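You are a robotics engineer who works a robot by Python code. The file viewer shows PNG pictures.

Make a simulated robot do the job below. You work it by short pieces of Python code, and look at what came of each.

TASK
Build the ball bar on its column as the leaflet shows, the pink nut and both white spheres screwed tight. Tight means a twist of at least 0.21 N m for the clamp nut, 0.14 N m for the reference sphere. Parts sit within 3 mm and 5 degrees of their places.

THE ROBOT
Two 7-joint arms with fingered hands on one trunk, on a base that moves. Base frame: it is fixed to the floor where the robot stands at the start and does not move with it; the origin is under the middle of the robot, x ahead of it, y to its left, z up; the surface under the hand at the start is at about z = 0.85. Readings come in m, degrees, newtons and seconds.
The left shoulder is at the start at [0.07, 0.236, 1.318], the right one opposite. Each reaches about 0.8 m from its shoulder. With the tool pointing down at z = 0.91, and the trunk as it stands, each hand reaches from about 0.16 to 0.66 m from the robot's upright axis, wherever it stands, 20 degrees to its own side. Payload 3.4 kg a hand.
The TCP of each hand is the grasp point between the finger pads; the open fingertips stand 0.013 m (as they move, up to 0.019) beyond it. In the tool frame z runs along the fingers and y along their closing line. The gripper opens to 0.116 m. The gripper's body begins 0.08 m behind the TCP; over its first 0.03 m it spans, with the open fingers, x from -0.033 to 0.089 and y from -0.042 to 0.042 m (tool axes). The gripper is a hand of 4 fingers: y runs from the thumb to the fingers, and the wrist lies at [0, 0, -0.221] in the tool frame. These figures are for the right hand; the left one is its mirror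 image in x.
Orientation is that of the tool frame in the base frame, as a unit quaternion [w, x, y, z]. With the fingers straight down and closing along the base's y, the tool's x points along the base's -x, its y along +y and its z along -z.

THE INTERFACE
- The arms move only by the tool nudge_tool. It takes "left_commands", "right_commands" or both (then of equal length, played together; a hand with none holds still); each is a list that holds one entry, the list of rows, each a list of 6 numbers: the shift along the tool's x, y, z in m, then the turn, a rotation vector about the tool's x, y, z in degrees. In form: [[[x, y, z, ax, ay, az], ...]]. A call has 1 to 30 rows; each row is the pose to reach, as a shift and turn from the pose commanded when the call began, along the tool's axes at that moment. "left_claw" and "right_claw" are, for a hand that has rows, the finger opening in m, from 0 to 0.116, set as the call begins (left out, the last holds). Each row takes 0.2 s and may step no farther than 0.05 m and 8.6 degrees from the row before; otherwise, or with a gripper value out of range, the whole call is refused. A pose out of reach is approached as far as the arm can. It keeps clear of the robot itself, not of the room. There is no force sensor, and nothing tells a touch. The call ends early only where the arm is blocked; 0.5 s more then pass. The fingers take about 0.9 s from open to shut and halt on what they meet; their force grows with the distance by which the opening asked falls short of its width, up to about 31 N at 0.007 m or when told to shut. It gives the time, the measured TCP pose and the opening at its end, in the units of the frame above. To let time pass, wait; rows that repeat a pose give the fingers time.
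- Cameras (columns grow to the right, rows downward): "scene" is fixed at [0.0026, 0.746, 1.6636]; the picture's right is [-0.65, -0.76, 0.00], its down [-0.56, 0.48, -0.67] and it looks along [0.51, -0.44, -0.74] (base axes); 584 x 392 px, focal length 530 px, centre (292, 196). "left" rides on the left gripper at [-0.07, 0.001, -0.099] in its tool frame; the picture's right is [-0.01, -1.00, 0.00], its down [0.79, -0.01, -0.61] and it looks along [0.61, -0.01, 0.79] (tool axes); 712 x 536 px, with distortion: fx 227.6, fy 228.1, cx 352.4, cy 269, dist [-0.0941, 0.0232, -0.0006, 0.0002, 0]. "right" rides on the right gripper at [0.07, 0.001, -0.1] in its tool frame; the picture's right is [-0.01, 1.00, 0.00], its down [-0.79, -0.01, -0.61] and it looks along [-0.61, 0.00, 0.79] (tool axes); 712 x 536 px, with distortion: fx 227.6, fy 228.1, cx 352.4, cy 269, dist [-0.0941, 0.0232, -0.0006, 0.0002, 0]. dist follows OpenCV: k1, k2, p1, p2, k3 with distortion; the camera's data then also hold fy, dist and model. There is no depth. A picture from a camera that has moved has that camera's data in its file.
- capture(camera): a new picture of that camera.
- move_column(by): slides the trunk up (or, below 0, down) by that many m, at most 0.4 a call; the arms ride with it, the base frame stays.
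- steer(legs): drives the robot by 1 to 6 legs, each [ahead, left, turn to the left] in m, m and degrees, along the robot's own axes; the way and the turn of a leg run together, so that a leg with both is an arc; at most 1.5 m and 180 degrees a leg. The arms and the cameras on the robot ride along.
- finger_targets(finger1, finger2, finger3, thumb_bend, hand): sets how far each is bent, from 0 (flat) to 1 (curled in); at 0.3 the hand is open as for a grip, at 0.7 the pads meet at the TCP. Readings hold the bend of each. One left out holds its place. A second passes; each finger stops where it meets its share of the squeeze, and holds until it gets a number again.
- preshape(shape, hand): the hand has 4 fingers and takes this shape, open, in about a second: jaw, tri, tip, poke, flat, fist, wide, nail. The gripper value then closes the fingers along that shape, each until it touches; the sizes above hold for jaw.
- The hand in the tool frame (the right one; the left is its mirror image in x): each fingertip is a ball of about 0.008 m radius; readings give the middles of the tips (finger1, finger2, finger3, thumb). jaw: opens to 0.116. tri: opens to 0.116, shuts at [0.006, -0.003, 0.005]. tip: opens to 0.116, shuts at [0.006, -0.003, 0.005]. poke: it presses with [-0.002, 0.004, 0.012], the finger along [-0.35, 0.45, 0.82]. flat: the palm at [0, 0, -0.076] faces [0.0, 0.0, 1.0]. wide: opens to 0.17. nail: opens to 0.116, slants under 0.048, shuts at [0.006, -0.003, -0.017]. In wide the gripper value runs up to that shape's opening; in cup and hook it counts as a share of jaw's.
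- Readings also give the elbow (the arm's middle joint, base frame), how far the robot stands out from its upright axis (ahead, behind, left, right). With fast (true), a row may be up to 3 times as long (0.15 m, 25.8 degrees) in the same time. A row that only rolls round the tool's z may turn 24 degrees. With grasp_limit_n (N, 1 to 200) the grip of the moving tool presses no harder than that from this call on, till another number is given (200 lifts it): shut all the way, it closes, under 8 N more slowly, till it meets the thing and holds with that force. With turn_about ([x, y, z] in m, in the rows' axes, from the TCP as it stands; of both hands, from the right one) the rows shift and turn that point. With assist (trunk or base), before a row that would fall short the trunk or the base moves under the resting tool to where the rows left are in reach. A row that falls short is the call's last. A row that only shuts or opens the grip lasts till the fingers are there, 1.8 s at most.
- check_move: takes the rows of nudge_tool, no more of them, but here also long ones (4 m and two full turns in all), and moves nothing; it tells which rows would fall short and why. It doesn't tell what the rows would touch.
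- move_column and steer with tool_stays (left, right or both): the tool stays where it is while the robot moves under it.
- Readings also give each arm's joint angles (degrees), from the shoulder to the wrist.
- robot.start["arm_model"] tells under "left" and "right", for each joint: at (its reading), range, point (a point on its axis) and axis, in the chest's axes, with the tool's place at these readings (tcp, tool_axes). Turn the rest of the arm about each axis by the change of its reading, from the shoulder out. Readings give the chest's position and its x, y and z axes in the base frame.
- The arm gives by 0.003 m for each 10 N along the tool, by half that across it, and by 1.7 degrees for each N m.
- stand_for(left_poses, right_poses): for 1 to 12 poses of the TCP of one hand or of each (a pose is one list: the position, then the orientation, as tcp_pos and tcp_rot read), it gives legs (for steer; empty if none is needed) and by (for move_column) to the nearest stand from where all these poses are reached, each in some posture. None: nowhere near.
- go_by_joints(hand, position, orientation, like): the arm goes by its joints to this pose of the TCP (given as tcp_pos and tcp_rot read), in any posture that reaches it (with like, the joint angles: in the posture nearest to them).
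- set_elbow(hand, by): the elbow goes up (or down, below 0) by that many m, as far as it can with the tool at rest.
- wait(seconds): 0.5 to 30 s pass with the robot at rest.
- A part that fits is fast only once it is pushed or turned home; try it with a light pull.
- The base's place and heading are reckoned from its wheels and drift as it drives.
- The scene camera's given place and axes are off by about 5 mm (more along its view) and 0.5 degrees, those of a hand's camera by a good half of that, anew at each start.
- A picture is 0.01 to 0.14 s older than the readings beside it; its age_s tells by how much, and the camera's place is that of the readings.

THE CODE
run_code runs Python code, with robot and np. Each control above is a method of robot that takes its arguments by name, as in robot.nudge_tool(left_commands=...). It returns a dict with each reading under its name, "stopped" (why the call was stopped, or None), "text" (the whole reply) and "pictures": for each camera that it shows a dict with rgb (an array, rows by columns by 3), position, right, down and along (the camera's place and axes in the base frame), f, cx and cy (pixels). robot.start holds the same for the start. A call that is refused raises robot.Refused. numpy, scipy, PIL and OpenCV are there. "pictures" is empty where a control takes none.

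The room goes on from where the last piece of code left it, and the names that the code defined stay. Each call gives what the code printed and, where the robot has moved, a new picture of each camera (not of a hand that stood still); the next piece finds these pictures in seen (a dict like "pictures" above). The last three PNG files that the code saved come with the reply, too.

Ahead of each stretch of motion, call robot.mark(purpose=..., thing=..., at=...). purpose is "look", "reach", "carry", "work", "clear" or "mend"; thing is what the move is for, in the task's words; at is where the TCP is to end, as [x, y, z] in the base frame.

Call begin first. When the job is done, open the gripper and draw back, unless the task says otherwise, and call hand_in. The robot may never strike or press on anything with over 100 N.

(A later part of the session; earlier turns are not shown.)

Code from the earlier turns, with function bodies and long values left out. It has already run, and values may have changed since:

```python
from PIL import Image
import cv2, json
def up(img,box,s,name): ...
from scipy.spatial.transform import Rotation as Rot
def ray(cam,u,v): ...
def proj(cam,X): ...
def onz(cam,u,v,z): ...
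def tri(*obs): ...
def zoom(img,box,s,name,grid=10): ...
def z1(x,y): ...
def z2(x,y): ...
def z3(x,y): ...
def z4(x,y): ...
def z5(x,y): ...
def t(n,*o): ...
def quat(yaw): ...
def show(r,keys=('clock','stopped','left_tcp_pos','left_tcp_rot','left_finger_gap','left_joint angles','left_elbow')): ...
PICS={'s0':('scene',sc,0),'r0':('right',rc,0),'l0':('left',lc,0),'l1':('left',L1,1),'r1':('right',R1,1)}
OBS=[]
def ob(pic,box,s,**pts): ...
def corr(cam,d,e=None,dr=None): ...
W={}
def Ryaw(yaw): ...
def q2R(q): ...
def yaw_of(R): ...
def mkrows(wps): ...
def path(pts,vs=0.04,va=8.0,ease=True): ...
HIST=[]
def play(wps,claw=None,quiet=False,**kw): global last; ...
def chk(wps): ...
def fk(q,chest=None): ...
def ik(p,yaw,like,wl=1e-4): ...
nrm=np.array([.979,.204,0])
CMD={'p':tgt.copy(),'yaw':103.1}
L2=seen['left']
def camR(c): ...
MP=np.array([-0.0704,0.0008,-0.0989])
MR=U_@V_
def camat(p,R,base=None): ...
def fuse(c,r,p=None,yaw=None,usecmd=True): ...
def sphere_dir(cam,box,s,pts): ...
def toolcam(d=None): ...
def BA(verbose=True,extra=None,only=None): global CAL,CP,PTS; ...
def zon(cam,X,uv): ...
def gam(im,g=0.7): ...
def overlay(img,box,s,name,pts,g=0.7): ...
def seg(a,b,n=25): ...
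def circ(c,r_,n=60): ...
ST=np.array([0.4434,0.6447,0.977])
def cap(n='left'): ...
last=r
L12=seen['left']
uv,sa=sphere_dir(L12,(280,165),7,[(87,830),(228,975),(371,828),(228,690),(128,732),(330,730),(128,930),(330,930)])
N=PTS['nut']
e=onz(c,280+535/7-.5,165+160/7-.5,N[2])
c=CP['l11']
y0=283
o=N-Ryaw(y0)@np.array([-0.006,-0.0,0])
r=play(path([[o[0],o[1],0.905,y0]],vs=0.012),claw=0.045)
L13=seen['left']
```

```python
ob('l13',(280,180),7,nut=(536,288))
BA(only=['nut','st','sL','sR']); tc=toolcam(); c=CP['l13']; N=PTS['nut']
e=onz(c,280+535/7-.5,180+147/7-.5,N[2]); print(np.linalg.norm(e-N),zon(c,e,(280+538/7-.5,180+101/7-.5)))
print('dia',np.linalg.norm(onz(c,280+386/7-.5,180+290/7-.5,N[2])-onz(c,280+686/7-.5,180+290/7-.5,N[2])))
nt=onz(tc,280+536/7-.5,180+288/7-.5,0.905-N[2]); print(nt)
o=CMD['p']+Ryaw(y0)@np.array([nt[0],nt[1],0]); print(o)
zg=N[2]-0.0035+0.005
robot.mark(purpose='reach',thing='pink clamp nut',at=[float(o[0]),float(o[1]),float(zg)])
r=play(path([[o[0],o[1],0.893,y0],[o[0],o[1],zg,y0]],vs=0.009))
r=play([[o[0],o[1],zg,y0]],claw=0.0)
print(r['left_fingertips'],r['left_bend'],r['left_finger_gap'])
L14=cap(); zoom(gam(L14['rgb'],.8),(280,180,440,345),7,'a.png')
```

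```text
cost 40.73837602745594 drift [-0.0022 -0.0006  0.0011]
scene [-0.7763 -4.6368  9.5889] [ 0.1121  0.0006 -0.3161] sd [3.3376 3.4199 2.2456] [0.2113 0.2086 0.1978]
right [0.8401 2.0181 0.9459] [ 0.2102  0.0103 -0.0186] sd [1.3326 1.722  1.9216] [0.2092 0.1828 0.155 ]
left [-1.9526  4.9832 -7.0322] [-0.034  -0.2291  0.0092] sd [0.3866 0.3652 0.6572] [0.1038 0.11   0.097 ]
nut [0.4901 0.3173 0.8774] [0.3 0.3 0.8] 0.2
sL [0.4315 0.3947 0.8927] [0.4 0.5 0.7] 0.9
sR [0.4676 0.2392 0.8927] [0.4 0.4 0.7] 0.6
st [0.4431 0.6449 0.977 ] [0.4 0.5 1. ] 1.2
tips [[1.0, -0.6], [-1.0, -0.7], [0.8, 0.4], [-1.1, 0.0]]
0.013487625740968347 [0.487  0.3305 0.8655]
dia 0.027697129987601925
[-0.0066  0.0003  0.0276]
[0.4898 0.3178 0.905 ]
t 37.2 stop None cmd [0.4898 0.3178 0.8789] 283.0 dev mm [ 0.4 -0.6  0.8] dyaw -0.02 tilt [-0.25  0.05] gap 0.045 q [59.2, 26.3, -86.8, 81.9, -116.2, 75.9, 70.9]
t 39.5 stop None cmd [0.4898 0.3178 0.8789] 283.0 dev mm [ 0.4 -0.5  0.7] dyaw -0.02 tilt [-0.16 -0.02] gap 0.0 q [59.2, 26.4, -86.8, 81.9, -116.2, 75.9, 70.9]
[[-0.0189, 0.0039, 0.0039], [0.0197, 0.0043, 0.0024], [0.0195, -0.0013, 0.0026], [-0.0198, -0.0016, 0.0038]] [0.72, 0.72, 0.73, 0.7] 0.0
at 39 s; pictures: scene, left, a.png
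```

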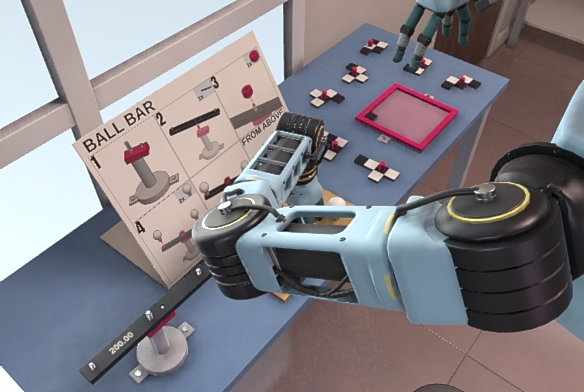

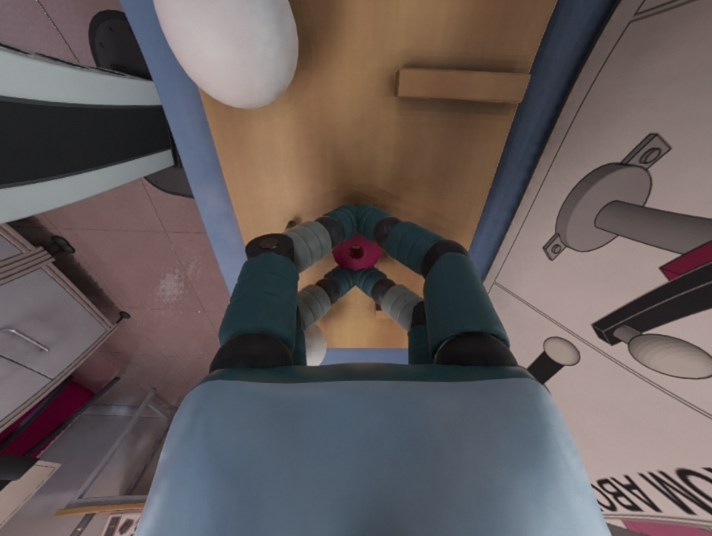

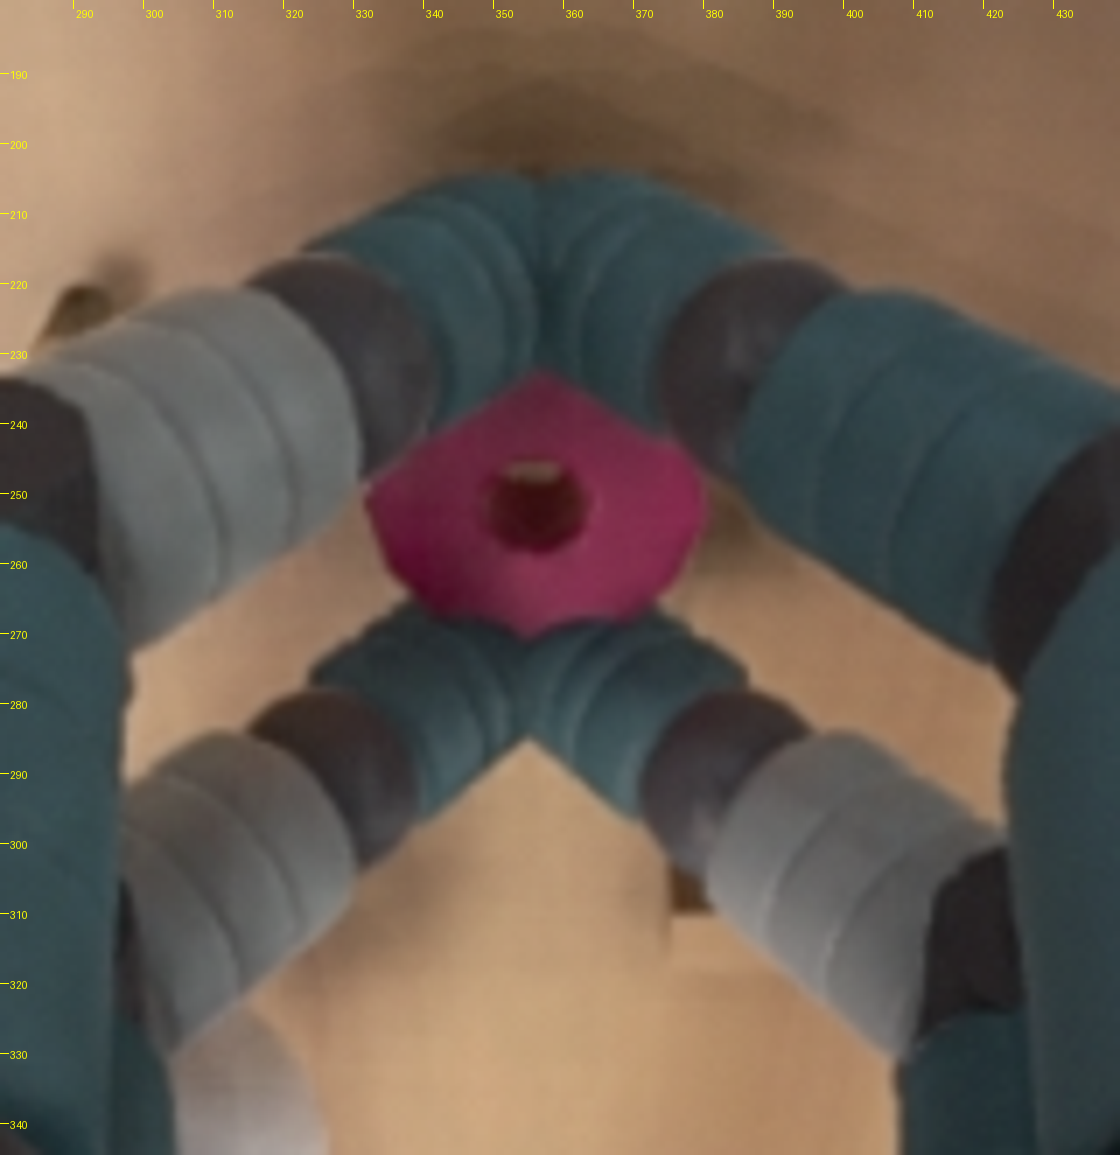

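```python
robot.mark(purpose='carry',thing='pink clamp nut',at=[float(ST[0]),float(ST[1]),0.99])
r=play([[o[0],o[1],zg+d,y0] for d in (0.002,0.006,0.011,0.016,0.020)])
print(r['left_fingertips'],r['left_bend'],r['left_finger_gap'])
L15=cap(); zoom(gam(L15['rgb'],.8),(280,180,440,345),7,'a.png')
```

```text
t 41.0 stop None cmd [0.4898 0.3178 0.8989] 283.0 dev mm [ 0.5 -0.1 -0.1] dyaw -0.02 tilt [-0.16 -0.02] gap 0.0 q [60.7, 27.7, -85.9, 84.9, -115.3, 78.2, 71.8]
[[-0.0191, 0.0039, 0.0053], [0.0193, 0.0051, 0.0036], [0.019, 0.0009, 0.0019], [-0.0199, 0.0003, 0.0029]] [0.71, 0.71, 0.74, 0.72] 0.0
at 41 s; pictures: scene, left, a.png
```

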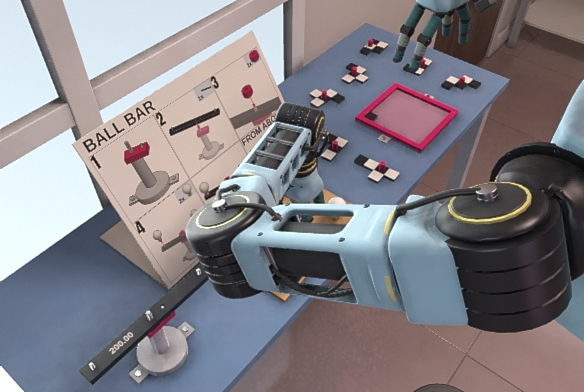

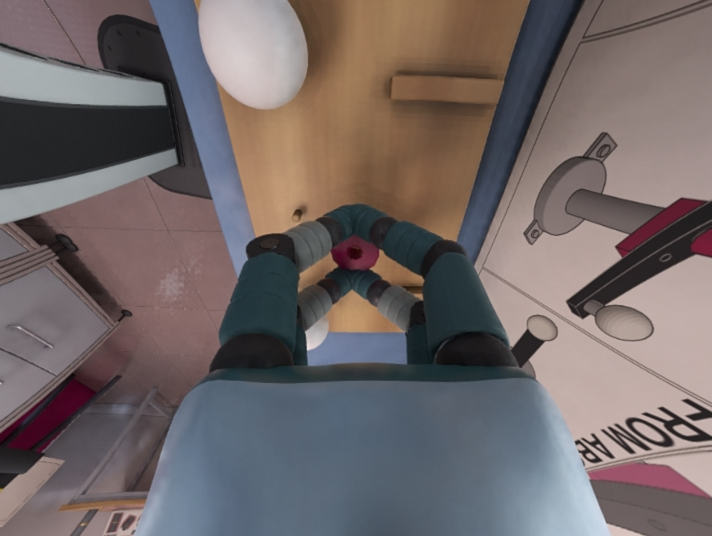

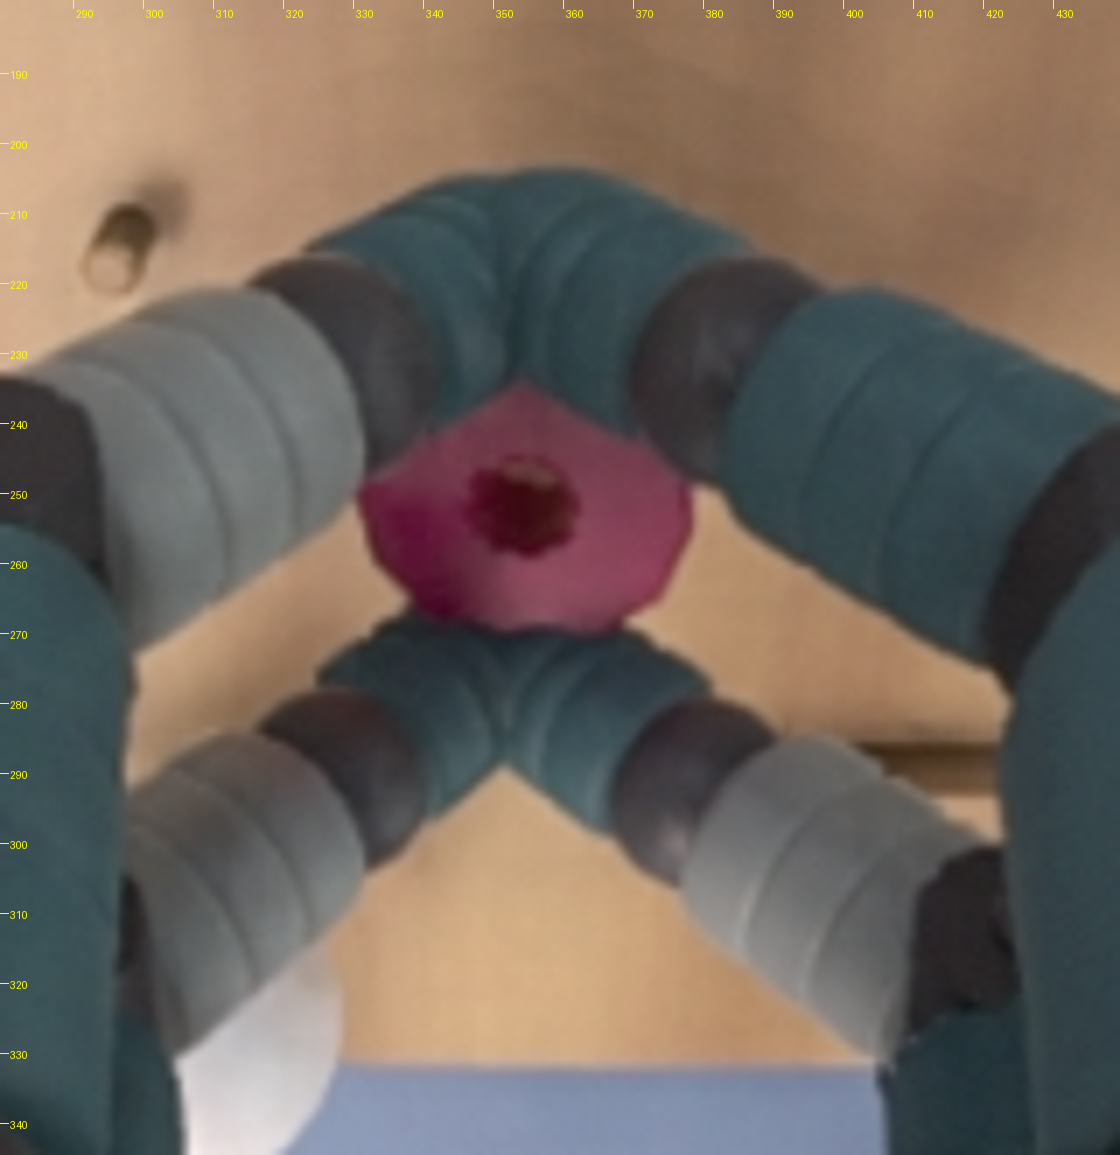

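```python
r=play(path([[o[0],o[1],0.94,y0+4]],vs=0.012))
print(r['left_fingertips'],r['left_bend'],r['left_finger_gap'])
L16=cap(); zoom(gam(L16['rgb'],.8),(280,180,440,345),7,'a.png')
```

```text
t 42.5 stop None cmd [0.4898 0.3178 0.94  ] 287.0 dev mm [-0.1  0.2 -0.3] dyaw -0.17 tilt [-0.07 -0.09] gap 0.0 q [63.5, 29.7, -83.4, 90.1, -113.0, 83.2, 77.2]
[[-0.0191, 0.0039, 0.0053], [0.0193, 0.0051, 0.0036], [0.019, 0.0009, 0.0019], [-0.0199, 0.0003, 0.0029]] [0.71, 0.71, 0.74, 0.72] 0.0
at 42 s; pictures: scene, left, a.png
```

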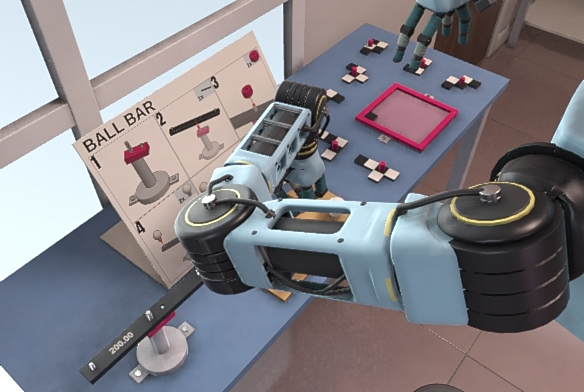

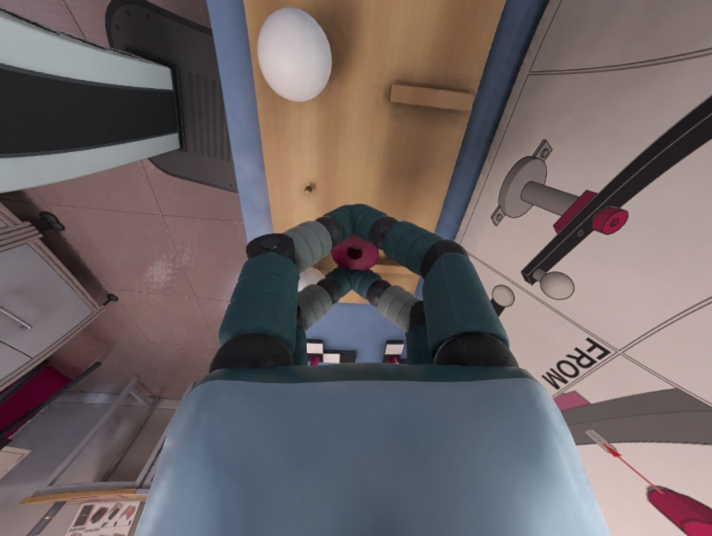

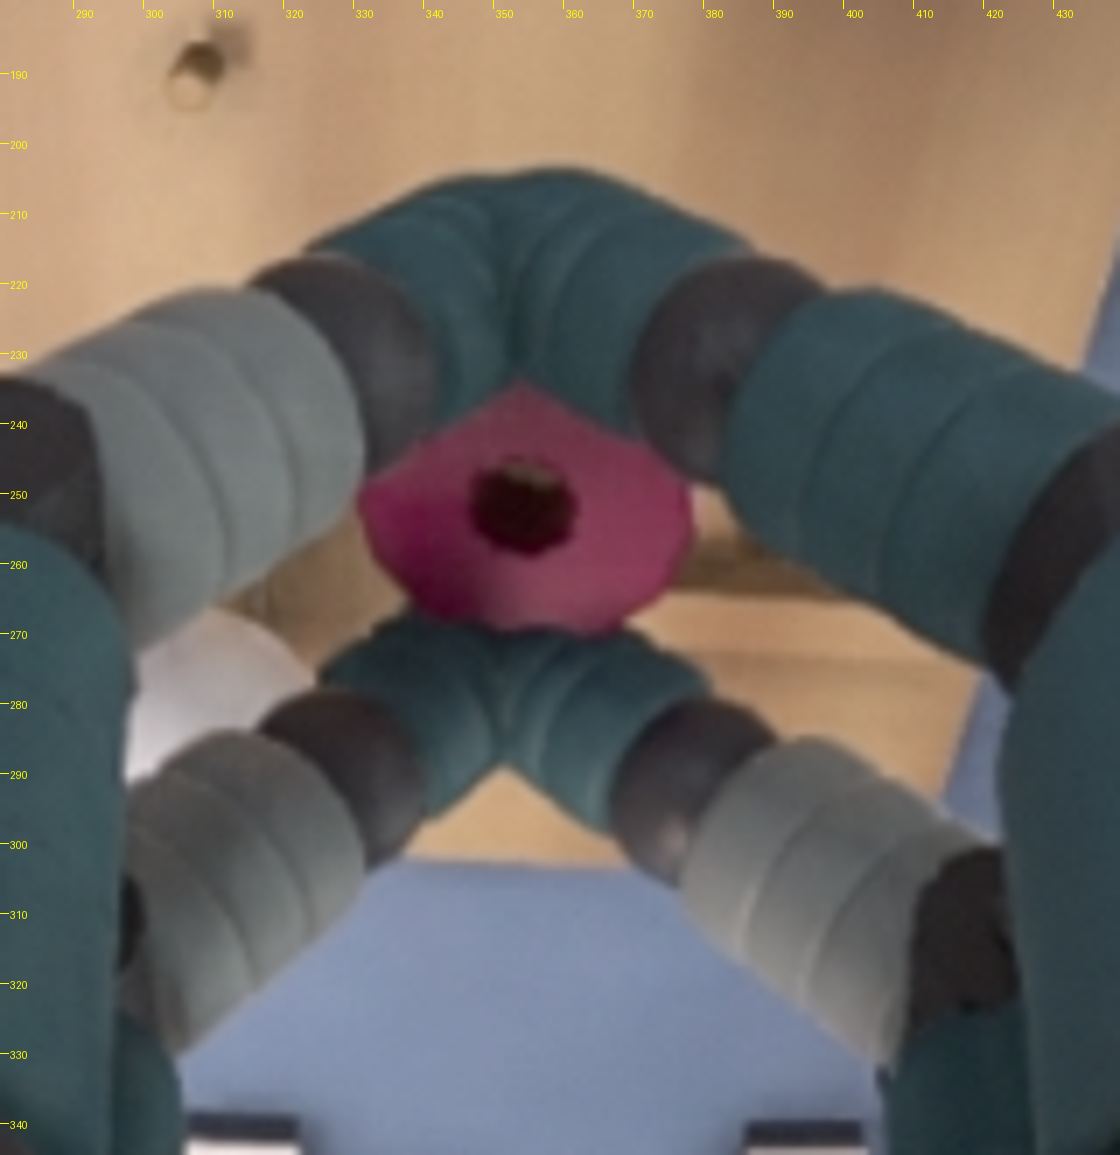

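```python
ST=np.array([0.4431,0.6449,0.977]); ys=412
hov=ST+Ryaw(ys)@np.array([0.036,0,0]); hov[2]=1.003
w=path([[.483,.40,1.01,320],[.468,.58,1.02,390],[*hov,ys]],vs=[.03,.035,.025]); print(len(w))
r=play(w)
print(r['left_fingertips'])
L17=cap(); PICS['l17']=('left',fuse(L17,last),1); print(PICS['l17'][1]['tp']-CMD['p'])
zoom(gam(L17['rgb'],.8),(300,150,420,290),8,'a.png')
```

```text
18
t 47.4 stop None cmd [0.4653 0.6733 1.003 ] 412.0 dev mm [0.8 0.6 0.4] dyaw -0.15 tilt [ 0.26 -0.  ] gap 0.0 q [55.5, 77.3, -66.1, 92.2, -97.8, 80.2, 155.8]
[[-0.0191, 0.0039, 0.0053], [0.0193, 0.0051, 0.0036], [0.019, 0.0009, 0.0019], [-0.0199, 0.0003, 0.0029]]
[ 0.0007 -0.0003  0.0003]
at 47 s; pictures: scene, left, a.png
```

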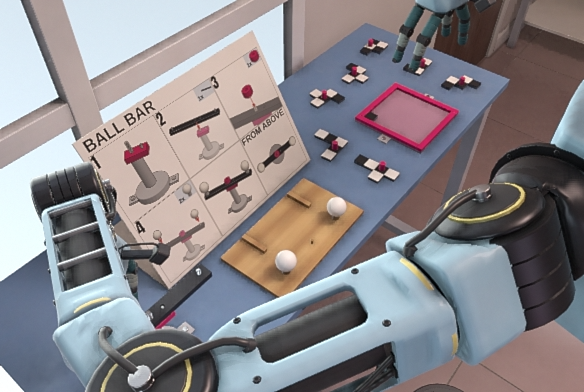

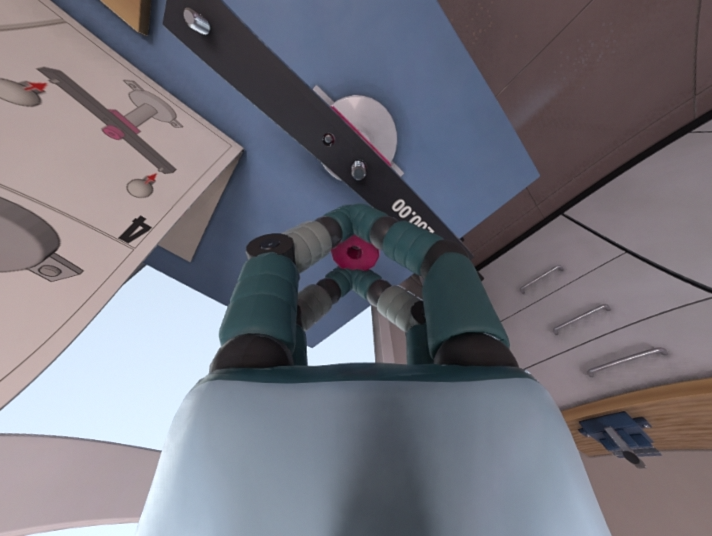

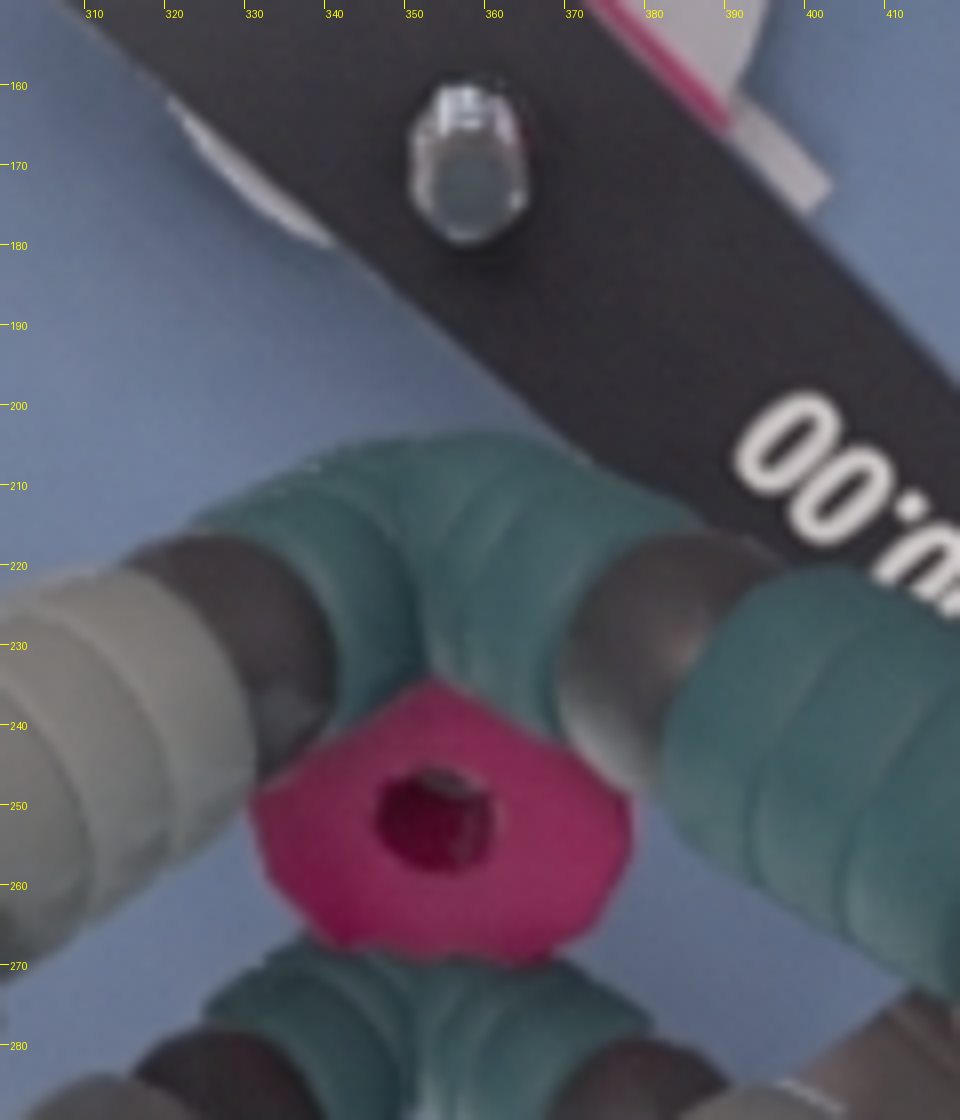

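```python
ims=[]
for L in (L14,L16,L17):
    zoom(gam(L['rgb'],.55),(326,228,384,276),12,'t.png'); ims.append(np.array(Image.open('t.png')))
Image.fromarray(np.vstack([np.hstack(ims[:2]),np.hstack([ims[2],ims[2]*0])])).save('a.png')
zoom(gam(L17['rgb'],.7),(160,0,240,60),10,'b.png')
zoom(gam(L17['rgb'],.7),(340,155,375,190),20,'c.png')
```

```text
at 47 s; pictures: a.png, b.png, c.png
```

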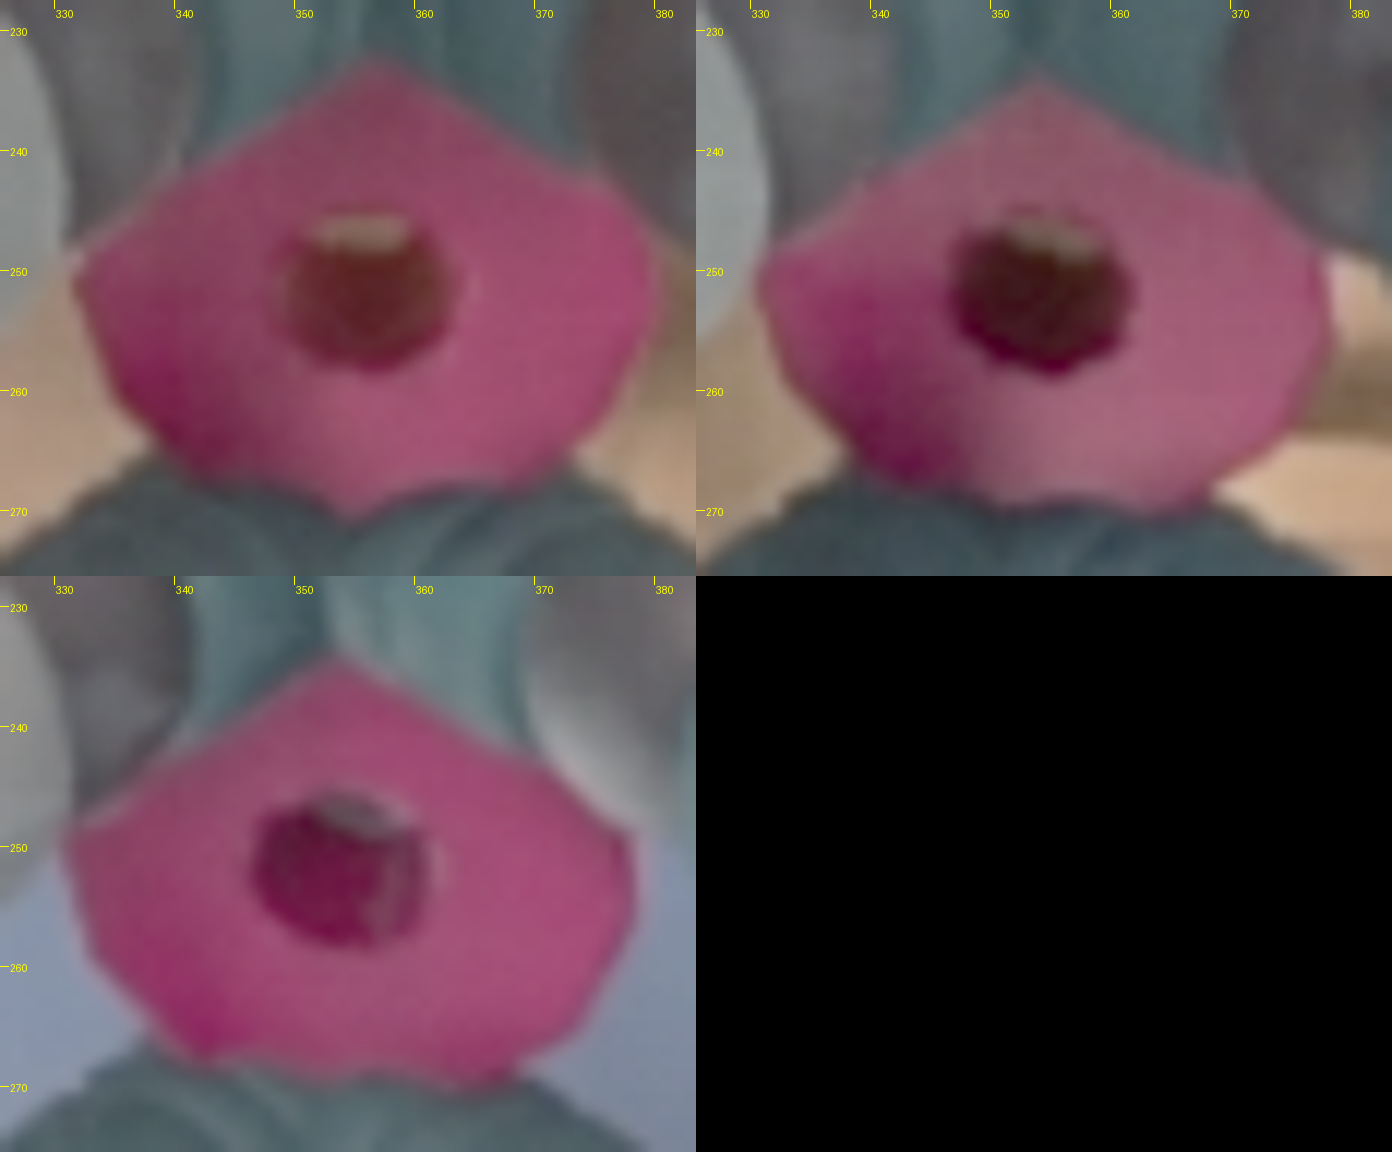

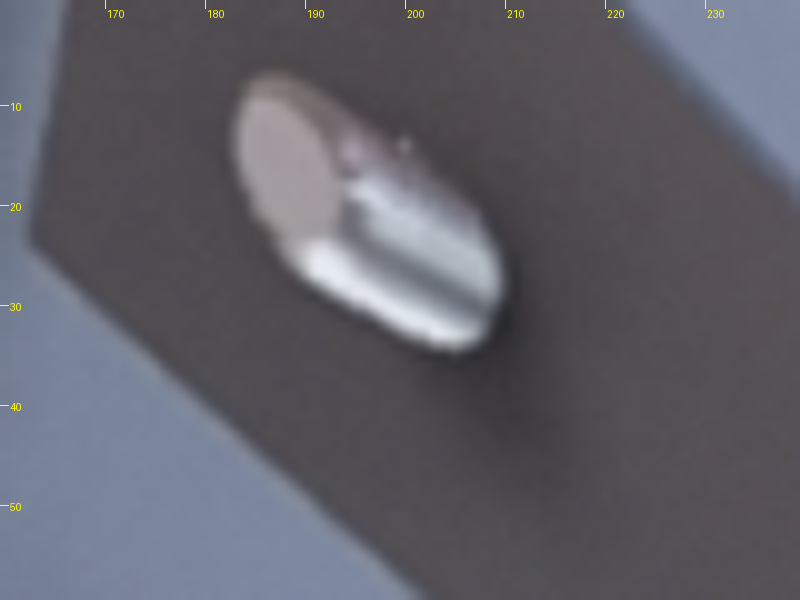

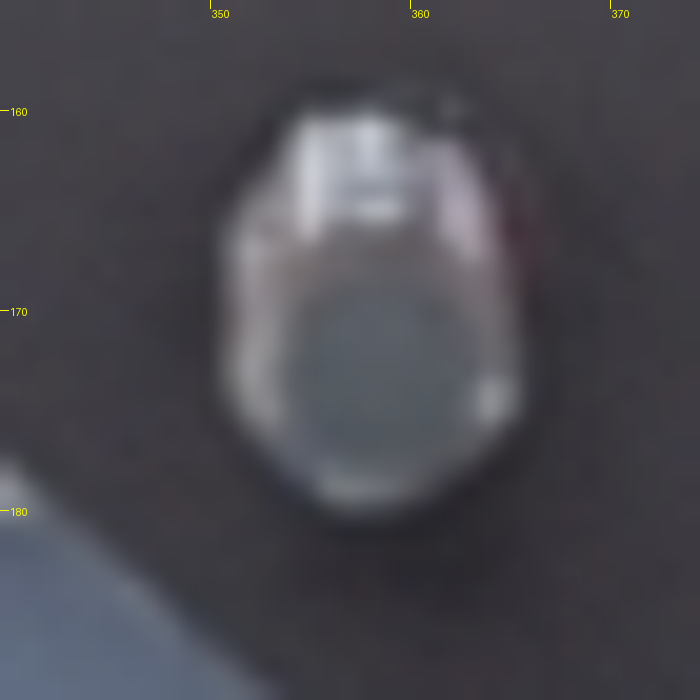

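```python
zoom(gam(L16['rgb'],.8),(540,180,650,260),8,'b.png')
def px(x,y): return (326+x/12-.5,228+(y-576)/12-.5)
def nutpts(x,L=0.012):
    R=Rot.from_rotvec([x[3],x[4],0]).as_matrix()@Rot.from_rotvec([0,0,x[5]]).as_matrix(); c=np.array(x[:3])
    t=np.arange(13)*np.pi/6
    ring=lambda r_,z: np.vstack([seg(a,b,8) for a,b in zip(*(lambda P:(P[:-1],P[1:]))(np.c_[r_*np.cos(t),r_*np.sin(t),0*t+z]))])@R.T+c
    return ring(.014,0),ring(.0044,0),ring(.0044,L),ring(.014,L)
ims=[]
for rx in (0,5,8,11):
    c0=onz(tc,354.0,252.2,0.0015)
    a,b,c_,d=nutpts([*c0,np.radians(rx),0,0])
    overlay(L17['rgb'],(326,228,384,276),10,'t.png',[(proj(tc,a),(255,255,0)),(proj(tc,b),(0,255,0)),(proj(tc,c_),(0,255,255)),(proj(tc,d),(0,0,255))],.55); ims.append(np.array(Image.open('t.png')))
import os; os.remove('t.png')
Image.fromarray(np.vstack([np.hstack(ims[:2]),np.hstack(ims[2:])])).save('a.png'); print(c0)
```

```text
[0.0006 0.0016 0.0015]
at 47 s; pictures: b.png, a.png
```

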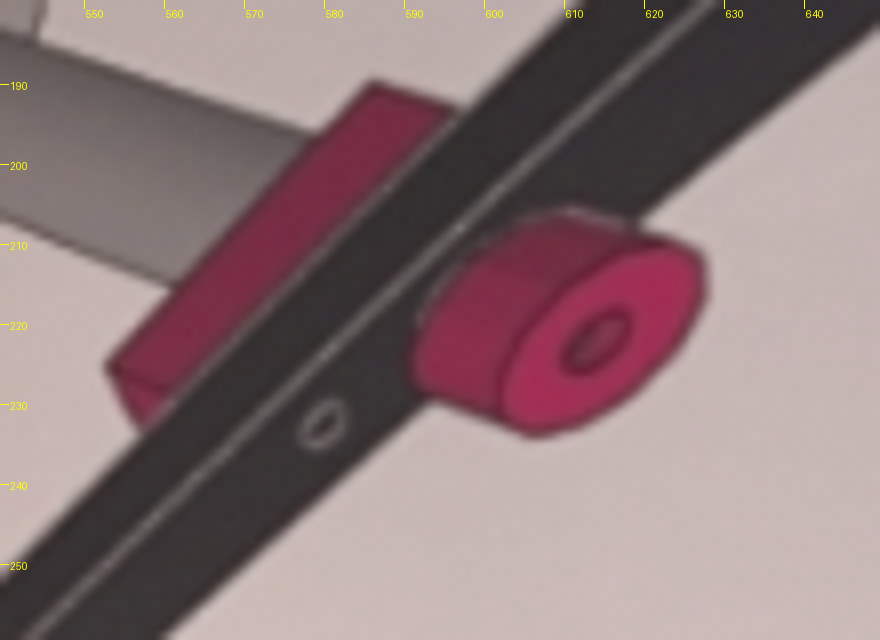

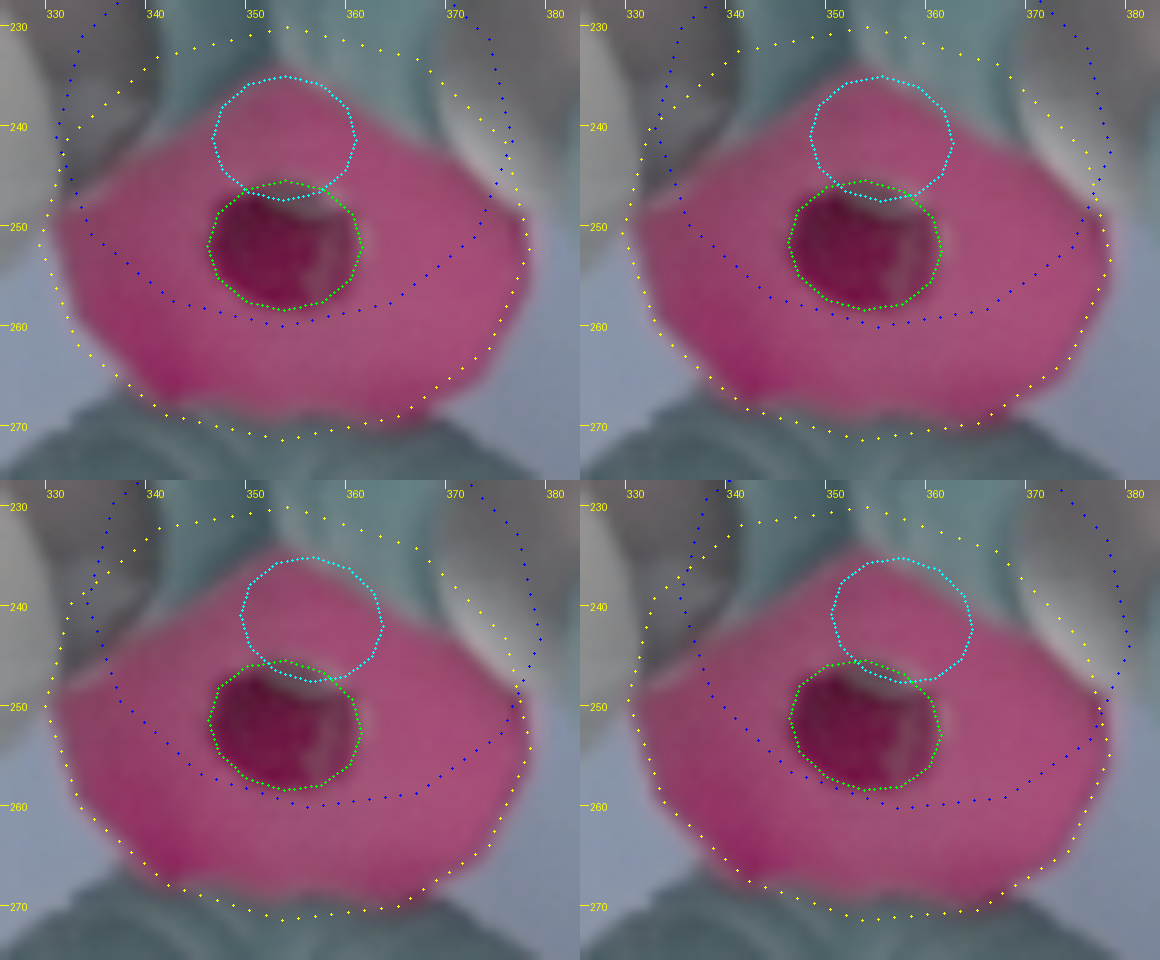

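```python
A0=np.array([0.5390,0.5790,0.855]); ex=np.array([0.205,-0.979,0]); lean=np.radians(27); ey=nrm*np.sin(lean)+np.array([0,0,np.cos(lean)])
def rect(img,cam,s0,s1,t0,t1,res=0.0004):
    ss,tt=np.meshgrid(np.arange(s0,s1,res),np.arange(t1,t0,-res))
    X=A0+ss.reshape(-1,1)*ex+tt.reshape(-1,1)*ey
    uv=proj(cam,X).astype(np.float32); d=(X-cam['position']); ok=(d@cam['along'])/np.linalg.norm(d,axis=1)>0.4; uv[~ok]=-10
    return cv2.remap(gam(img,.8),uv[:,0].reshape(ss.shape),uv[:,1].reshape(ss.shape),cv2.INTER_CUBIC)
Image.fromarray(rect(L12['rgb'],CP['l12'],0,.43,0,.3)).save('a.png')
Image.fromarray(rect(L2['rgb'],CP['l2'],0,.43,0,.3)).save('b.png')
```

```text
at 47 s; pictures: a.png, b.png
```

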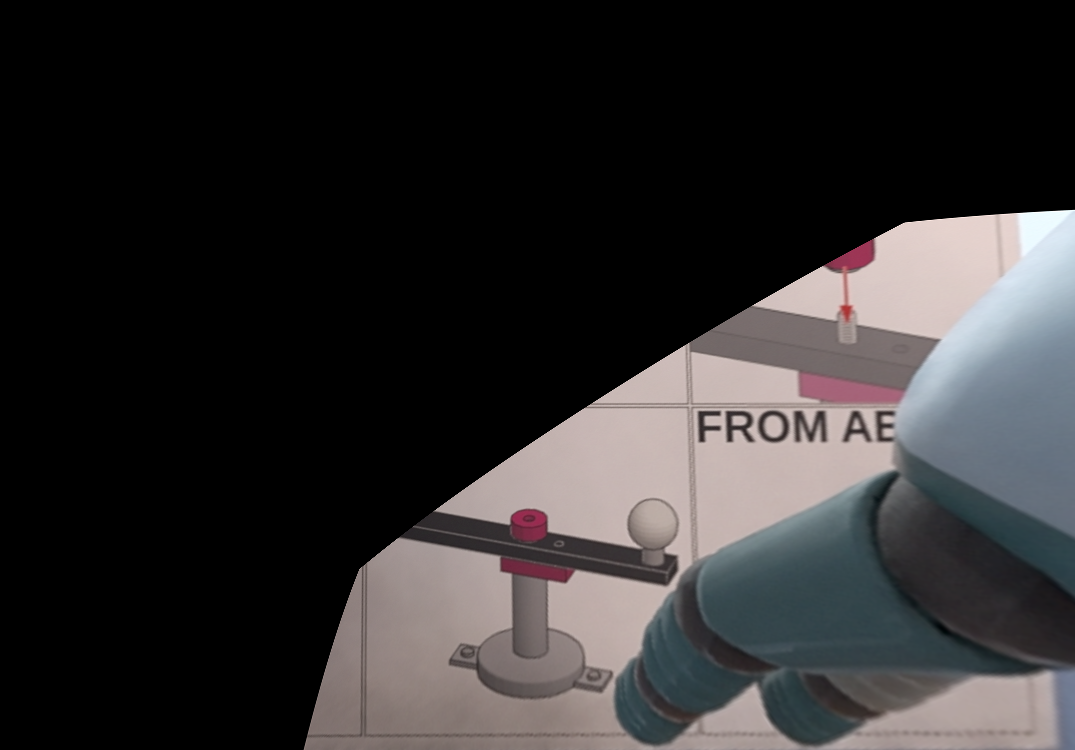

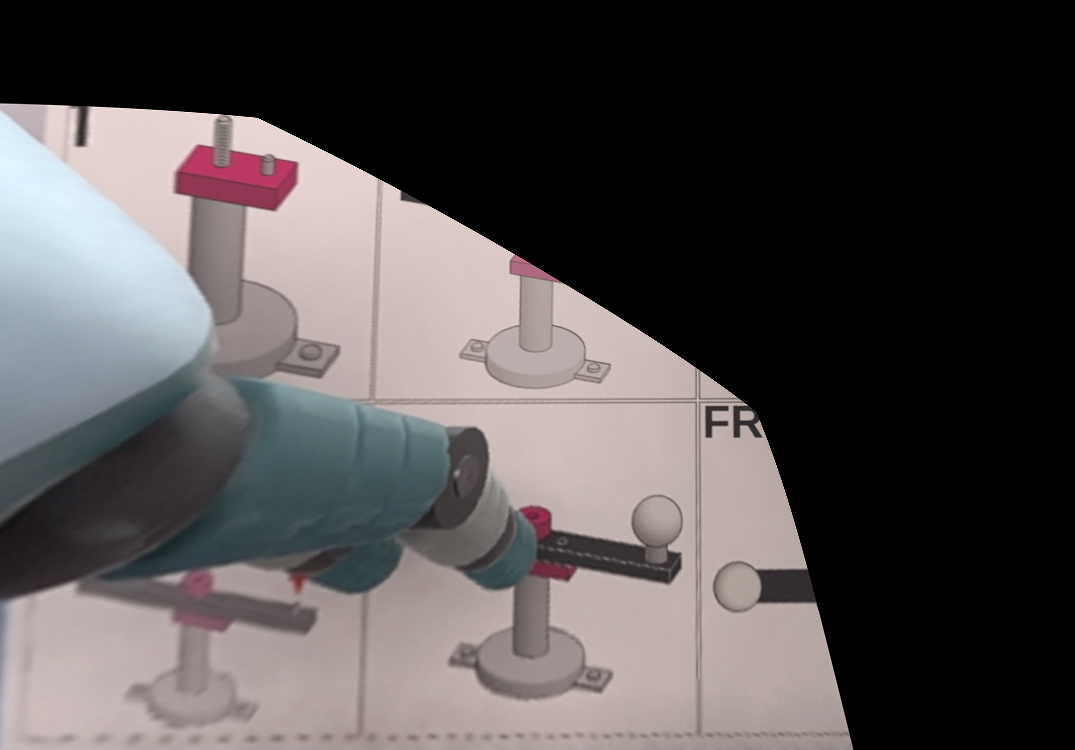

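```python
ob('l17',(340,155),20,st=(378,372)); ob('l17',(160,0),10,eN=(288,168)); ob('l11',(325,215),9,eN=(283,1028)); W[('l11','eN')]=1.0
BA(only=['st','eN','sL','sR']); tc=toolcam()
s_t=onz(tc,358.4,173.1,PICS['l17'][1]['tp'][2]-PTS['st'][2]); c0=onz(tc,354.0,252.2,0.0015)
STc=CMD['p']+Ryaw(ys)@s_t; print('stud in command coordinates',STc,s_t,c0)
CMD['rx']=0.
def Rpose(yaw,rx): return Ryaw(yaw)@Rot.from_rotvec([np.radians(rx),0,0]).as_matrix()
def mkrows(wps):
    R0=Rpose(CMD['yaw'],CMD['rx']); rows=[]
    for w in wps:
        rx=w[4] if len(w)>4 else 0.
        rv=[0.,0.,float(-(w[3]-CMD['yaw']))] if rx==0 and CMD['rx']==0 else list(map(float,np.degrees(Rot.from_matrix(R0.T@Rpose(w[3],rx)).as_rotvec())))
        rows.append([*map(float,R0.T@(np.array(w[:3])-CMD['p'])),*rv])
    return rows
def play(wps,claw=None,quiet=False,**kw):
    global last
    wps=np.array(wps,float)
    for i in range(0,len(wps),30):
        ch=wps[i:i+30]; a=dict(left_commands=[mkrows(ch)],**kw)
        if claw is not None and i==0: a['left_claw']=float(claw)
        r=robot.nudge_tool(**a); last=r
        CMD['p']=ch[-1,:3].copy(); CMD['yaw']=float(ch[-1,3]); CMD['rx']=float(ch[-1,4]) if ch.shape[1]>4 else 0.
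        R=q2R(r['left_tcp_rot']); dp=np.array(r['left_tcp_pos'])-CMD['p']; dr=np.degrees(Rot.from_matrix(R@Rpose(CMD['yaw'],CMD['rx']).T).as_rotvec())
        HIST.append((r['clock'],CMD['p'].copy(),CMD['yaw'],dp,dr,r['left_finger_gap']))
        if not quiet or r['stopped']:
            print('t',r['clock'],'stop',r['stopped'],'cmd',CMD['p'],round(CMD['yaw'],1),'dev mm',np.round(dp*1000,1),'deg',np.round(dr,2),'gap',r['left_finger_gap'],'q',r['left_joint angles'])
        if r['stopped']: print(r['text']); break
    return r
def devcam(c):
    R=camR(c)@MR.T; return np.round((c['position']-R@MP-CMD['p'])*1000,1)
TL=-8.
NB=c0+0.018*np.array([0,-np.sin(np.radians(8)),np.cos(np.radians(8))]); print(NB)
def hold(X,yaw,rx,off): return [*(np.array(X)-Rpose(yaw,rx)@off),yaw,rx]
a=CMD['p']+Ryaw(ys)@NB; b=np.array([STc[0],STc[1],0.983])
w=[hold(a+(b-a)*s,ys,TL*s,NB) for s in (.15,.42,.7,.92,1)]+[hold([STc[0],STc[1],z],ys,TL,NB) for z in (0.981,0.979,0.977,0.975,0.973)]
robot.mark(purpose='carry',thing='pink clamp nut',at=[float(x) for x in w[-1][:3]])
r=play(w); print(r['left_fingertips'])
L18=cap(); print(devcam(L18))
zoom(gam(L18['rgb'],.7),(300,180,420,300),8,'a.png')
```

```text
cost 40.909767034410585 drift [-0.0021 -0.0005  0.0011]
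scene [-0.679  -4.5887 10.0397] [ 0.111  -0.0015 -0.3248] sd [3.3292 3.4118 2.105 ] [0.2111 0.2082 0.1956]
right [0.9816 1.9898 1.0702] [ 0.213   0.0098 -0.0282] sd [1.3071 1.7175 1.9101] [0.2093 0.1823 0.1531]
left [-1.9686  4.9788 -6.8615] [-0.0339 -0.219   0.0073] sd [0.3442 0.3658 0.5862] [0.1031 0.1036 0.0955]
eN [0.4626 0.5443 0.9695] [0.7 1.4 2.3] 0.1
sL [0.4316 0.3947 0.8927] [0.4 0.5 0.7] 0.9
sR [0.4676 0.2393 0.8927] [0.4 0.4 0.7] 0.6
st [0.4431 0.6447 0.9766] [0.3 0.3 0.8] 1.1
tips [[1.1, -0.7], [-1.1, -0.8], [0.8, 0.5], [-1.2, 0.1]]
stud in command coordinates [0.4424 0.6448 0.9763] [-0.0365 -0.0005  0.0267] [0.0006 0.0016 0.0015]
[ 0.0006 -0.0009  0.0193]
t 50.0 stop None cmd [0.4406 0.6455 0.9923] 412.0 dev mm [ 0.1 -0.3  0.1] deg [ 0.2   0.04 -0.04] gap 0.0 q [50.2, 86.3, -67.2, 104.2, -93.9, 66.8, 159.1]
[[-0.0191, 0.0039, 0.0053], [0.0193, 0.0051, 0.0036], [0.019, 0.0009, 0.0019], [-0.0199, 0.0003, 0.0029]]
[2.2 0.5 0.2]
at 50 s; pictures: scene, left, a.png
```

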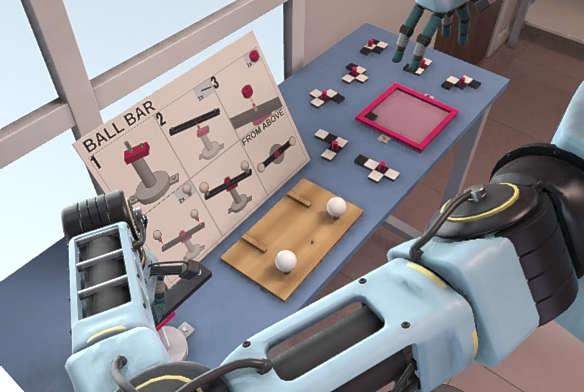

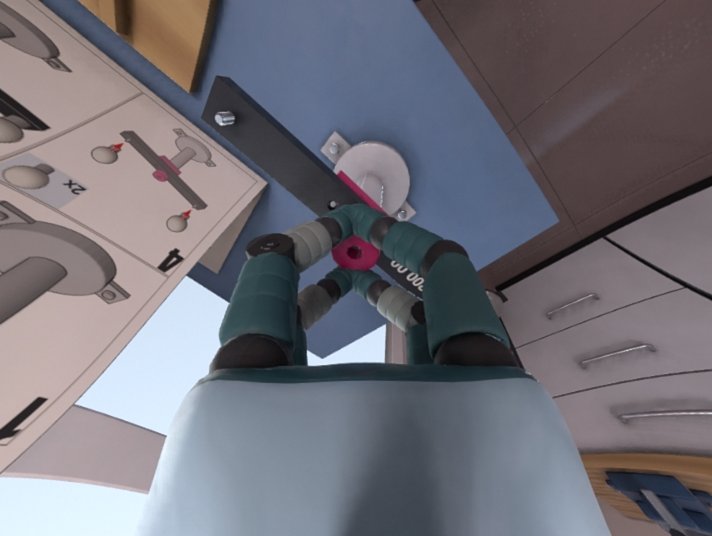

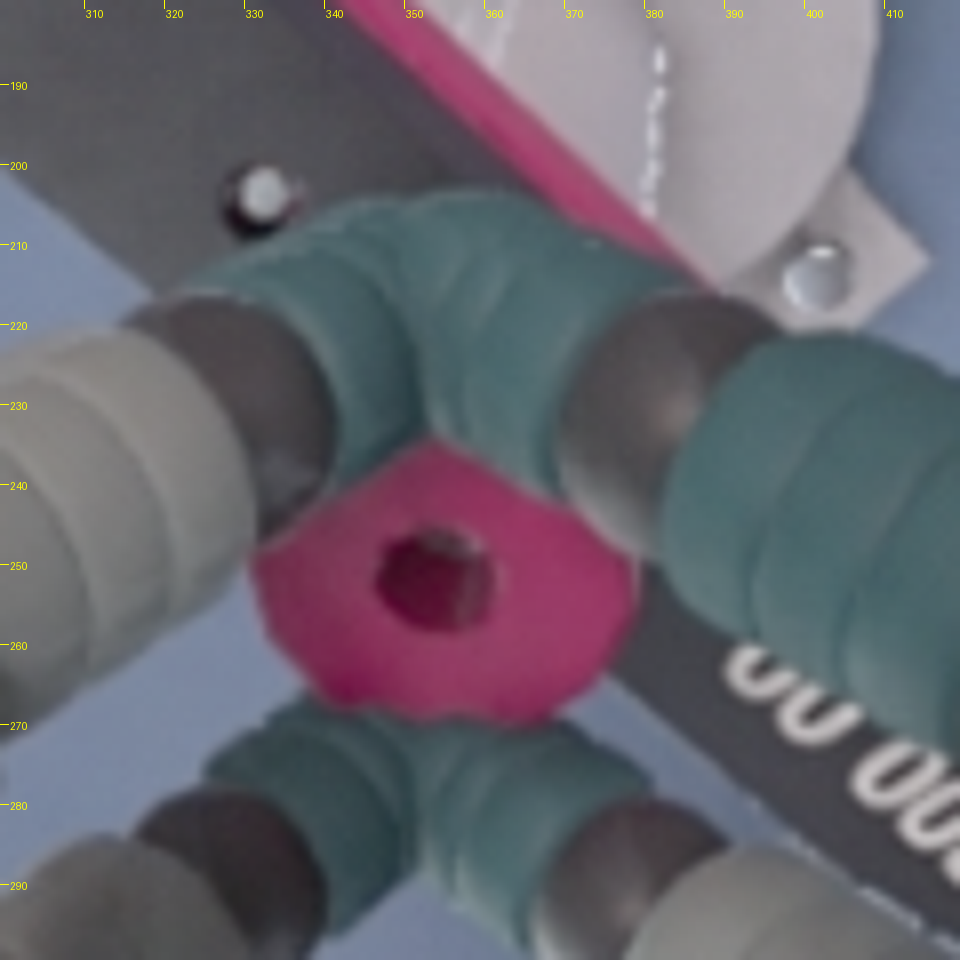

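```python
r=play([hold([STc[0],STc[1],z],ys,TL,NB) for z in (0.9715,0.970,0.969)]); print(r['left_fingertips'])
L19=cap(); print(devcam(L19))
zoom(gam(L19['rgb'],.7),(300,180,420,300),8,'a.png')
```

```text
t 51.1 stop None cmd [0.4406 0.6455 0.9883] 412.0 dev mm [-0.2  0.2  0.3] deg [ 0.15  0.14 -0.05] gap 0.0 q [49.8, 86.0, -67.5, 103.8, -94.2, 66.2, 159.1]
[[-0.0191, 0.0039, 0.0053], [0.0193, 0.0051, 0.0036], [0.019, 0.0009, 0.0019], [-0.0199, 0.0003, 0.0029]]
[ 2.3 -0.4 -0.1]
at 51 s; pictures: scene, left, a.png
```

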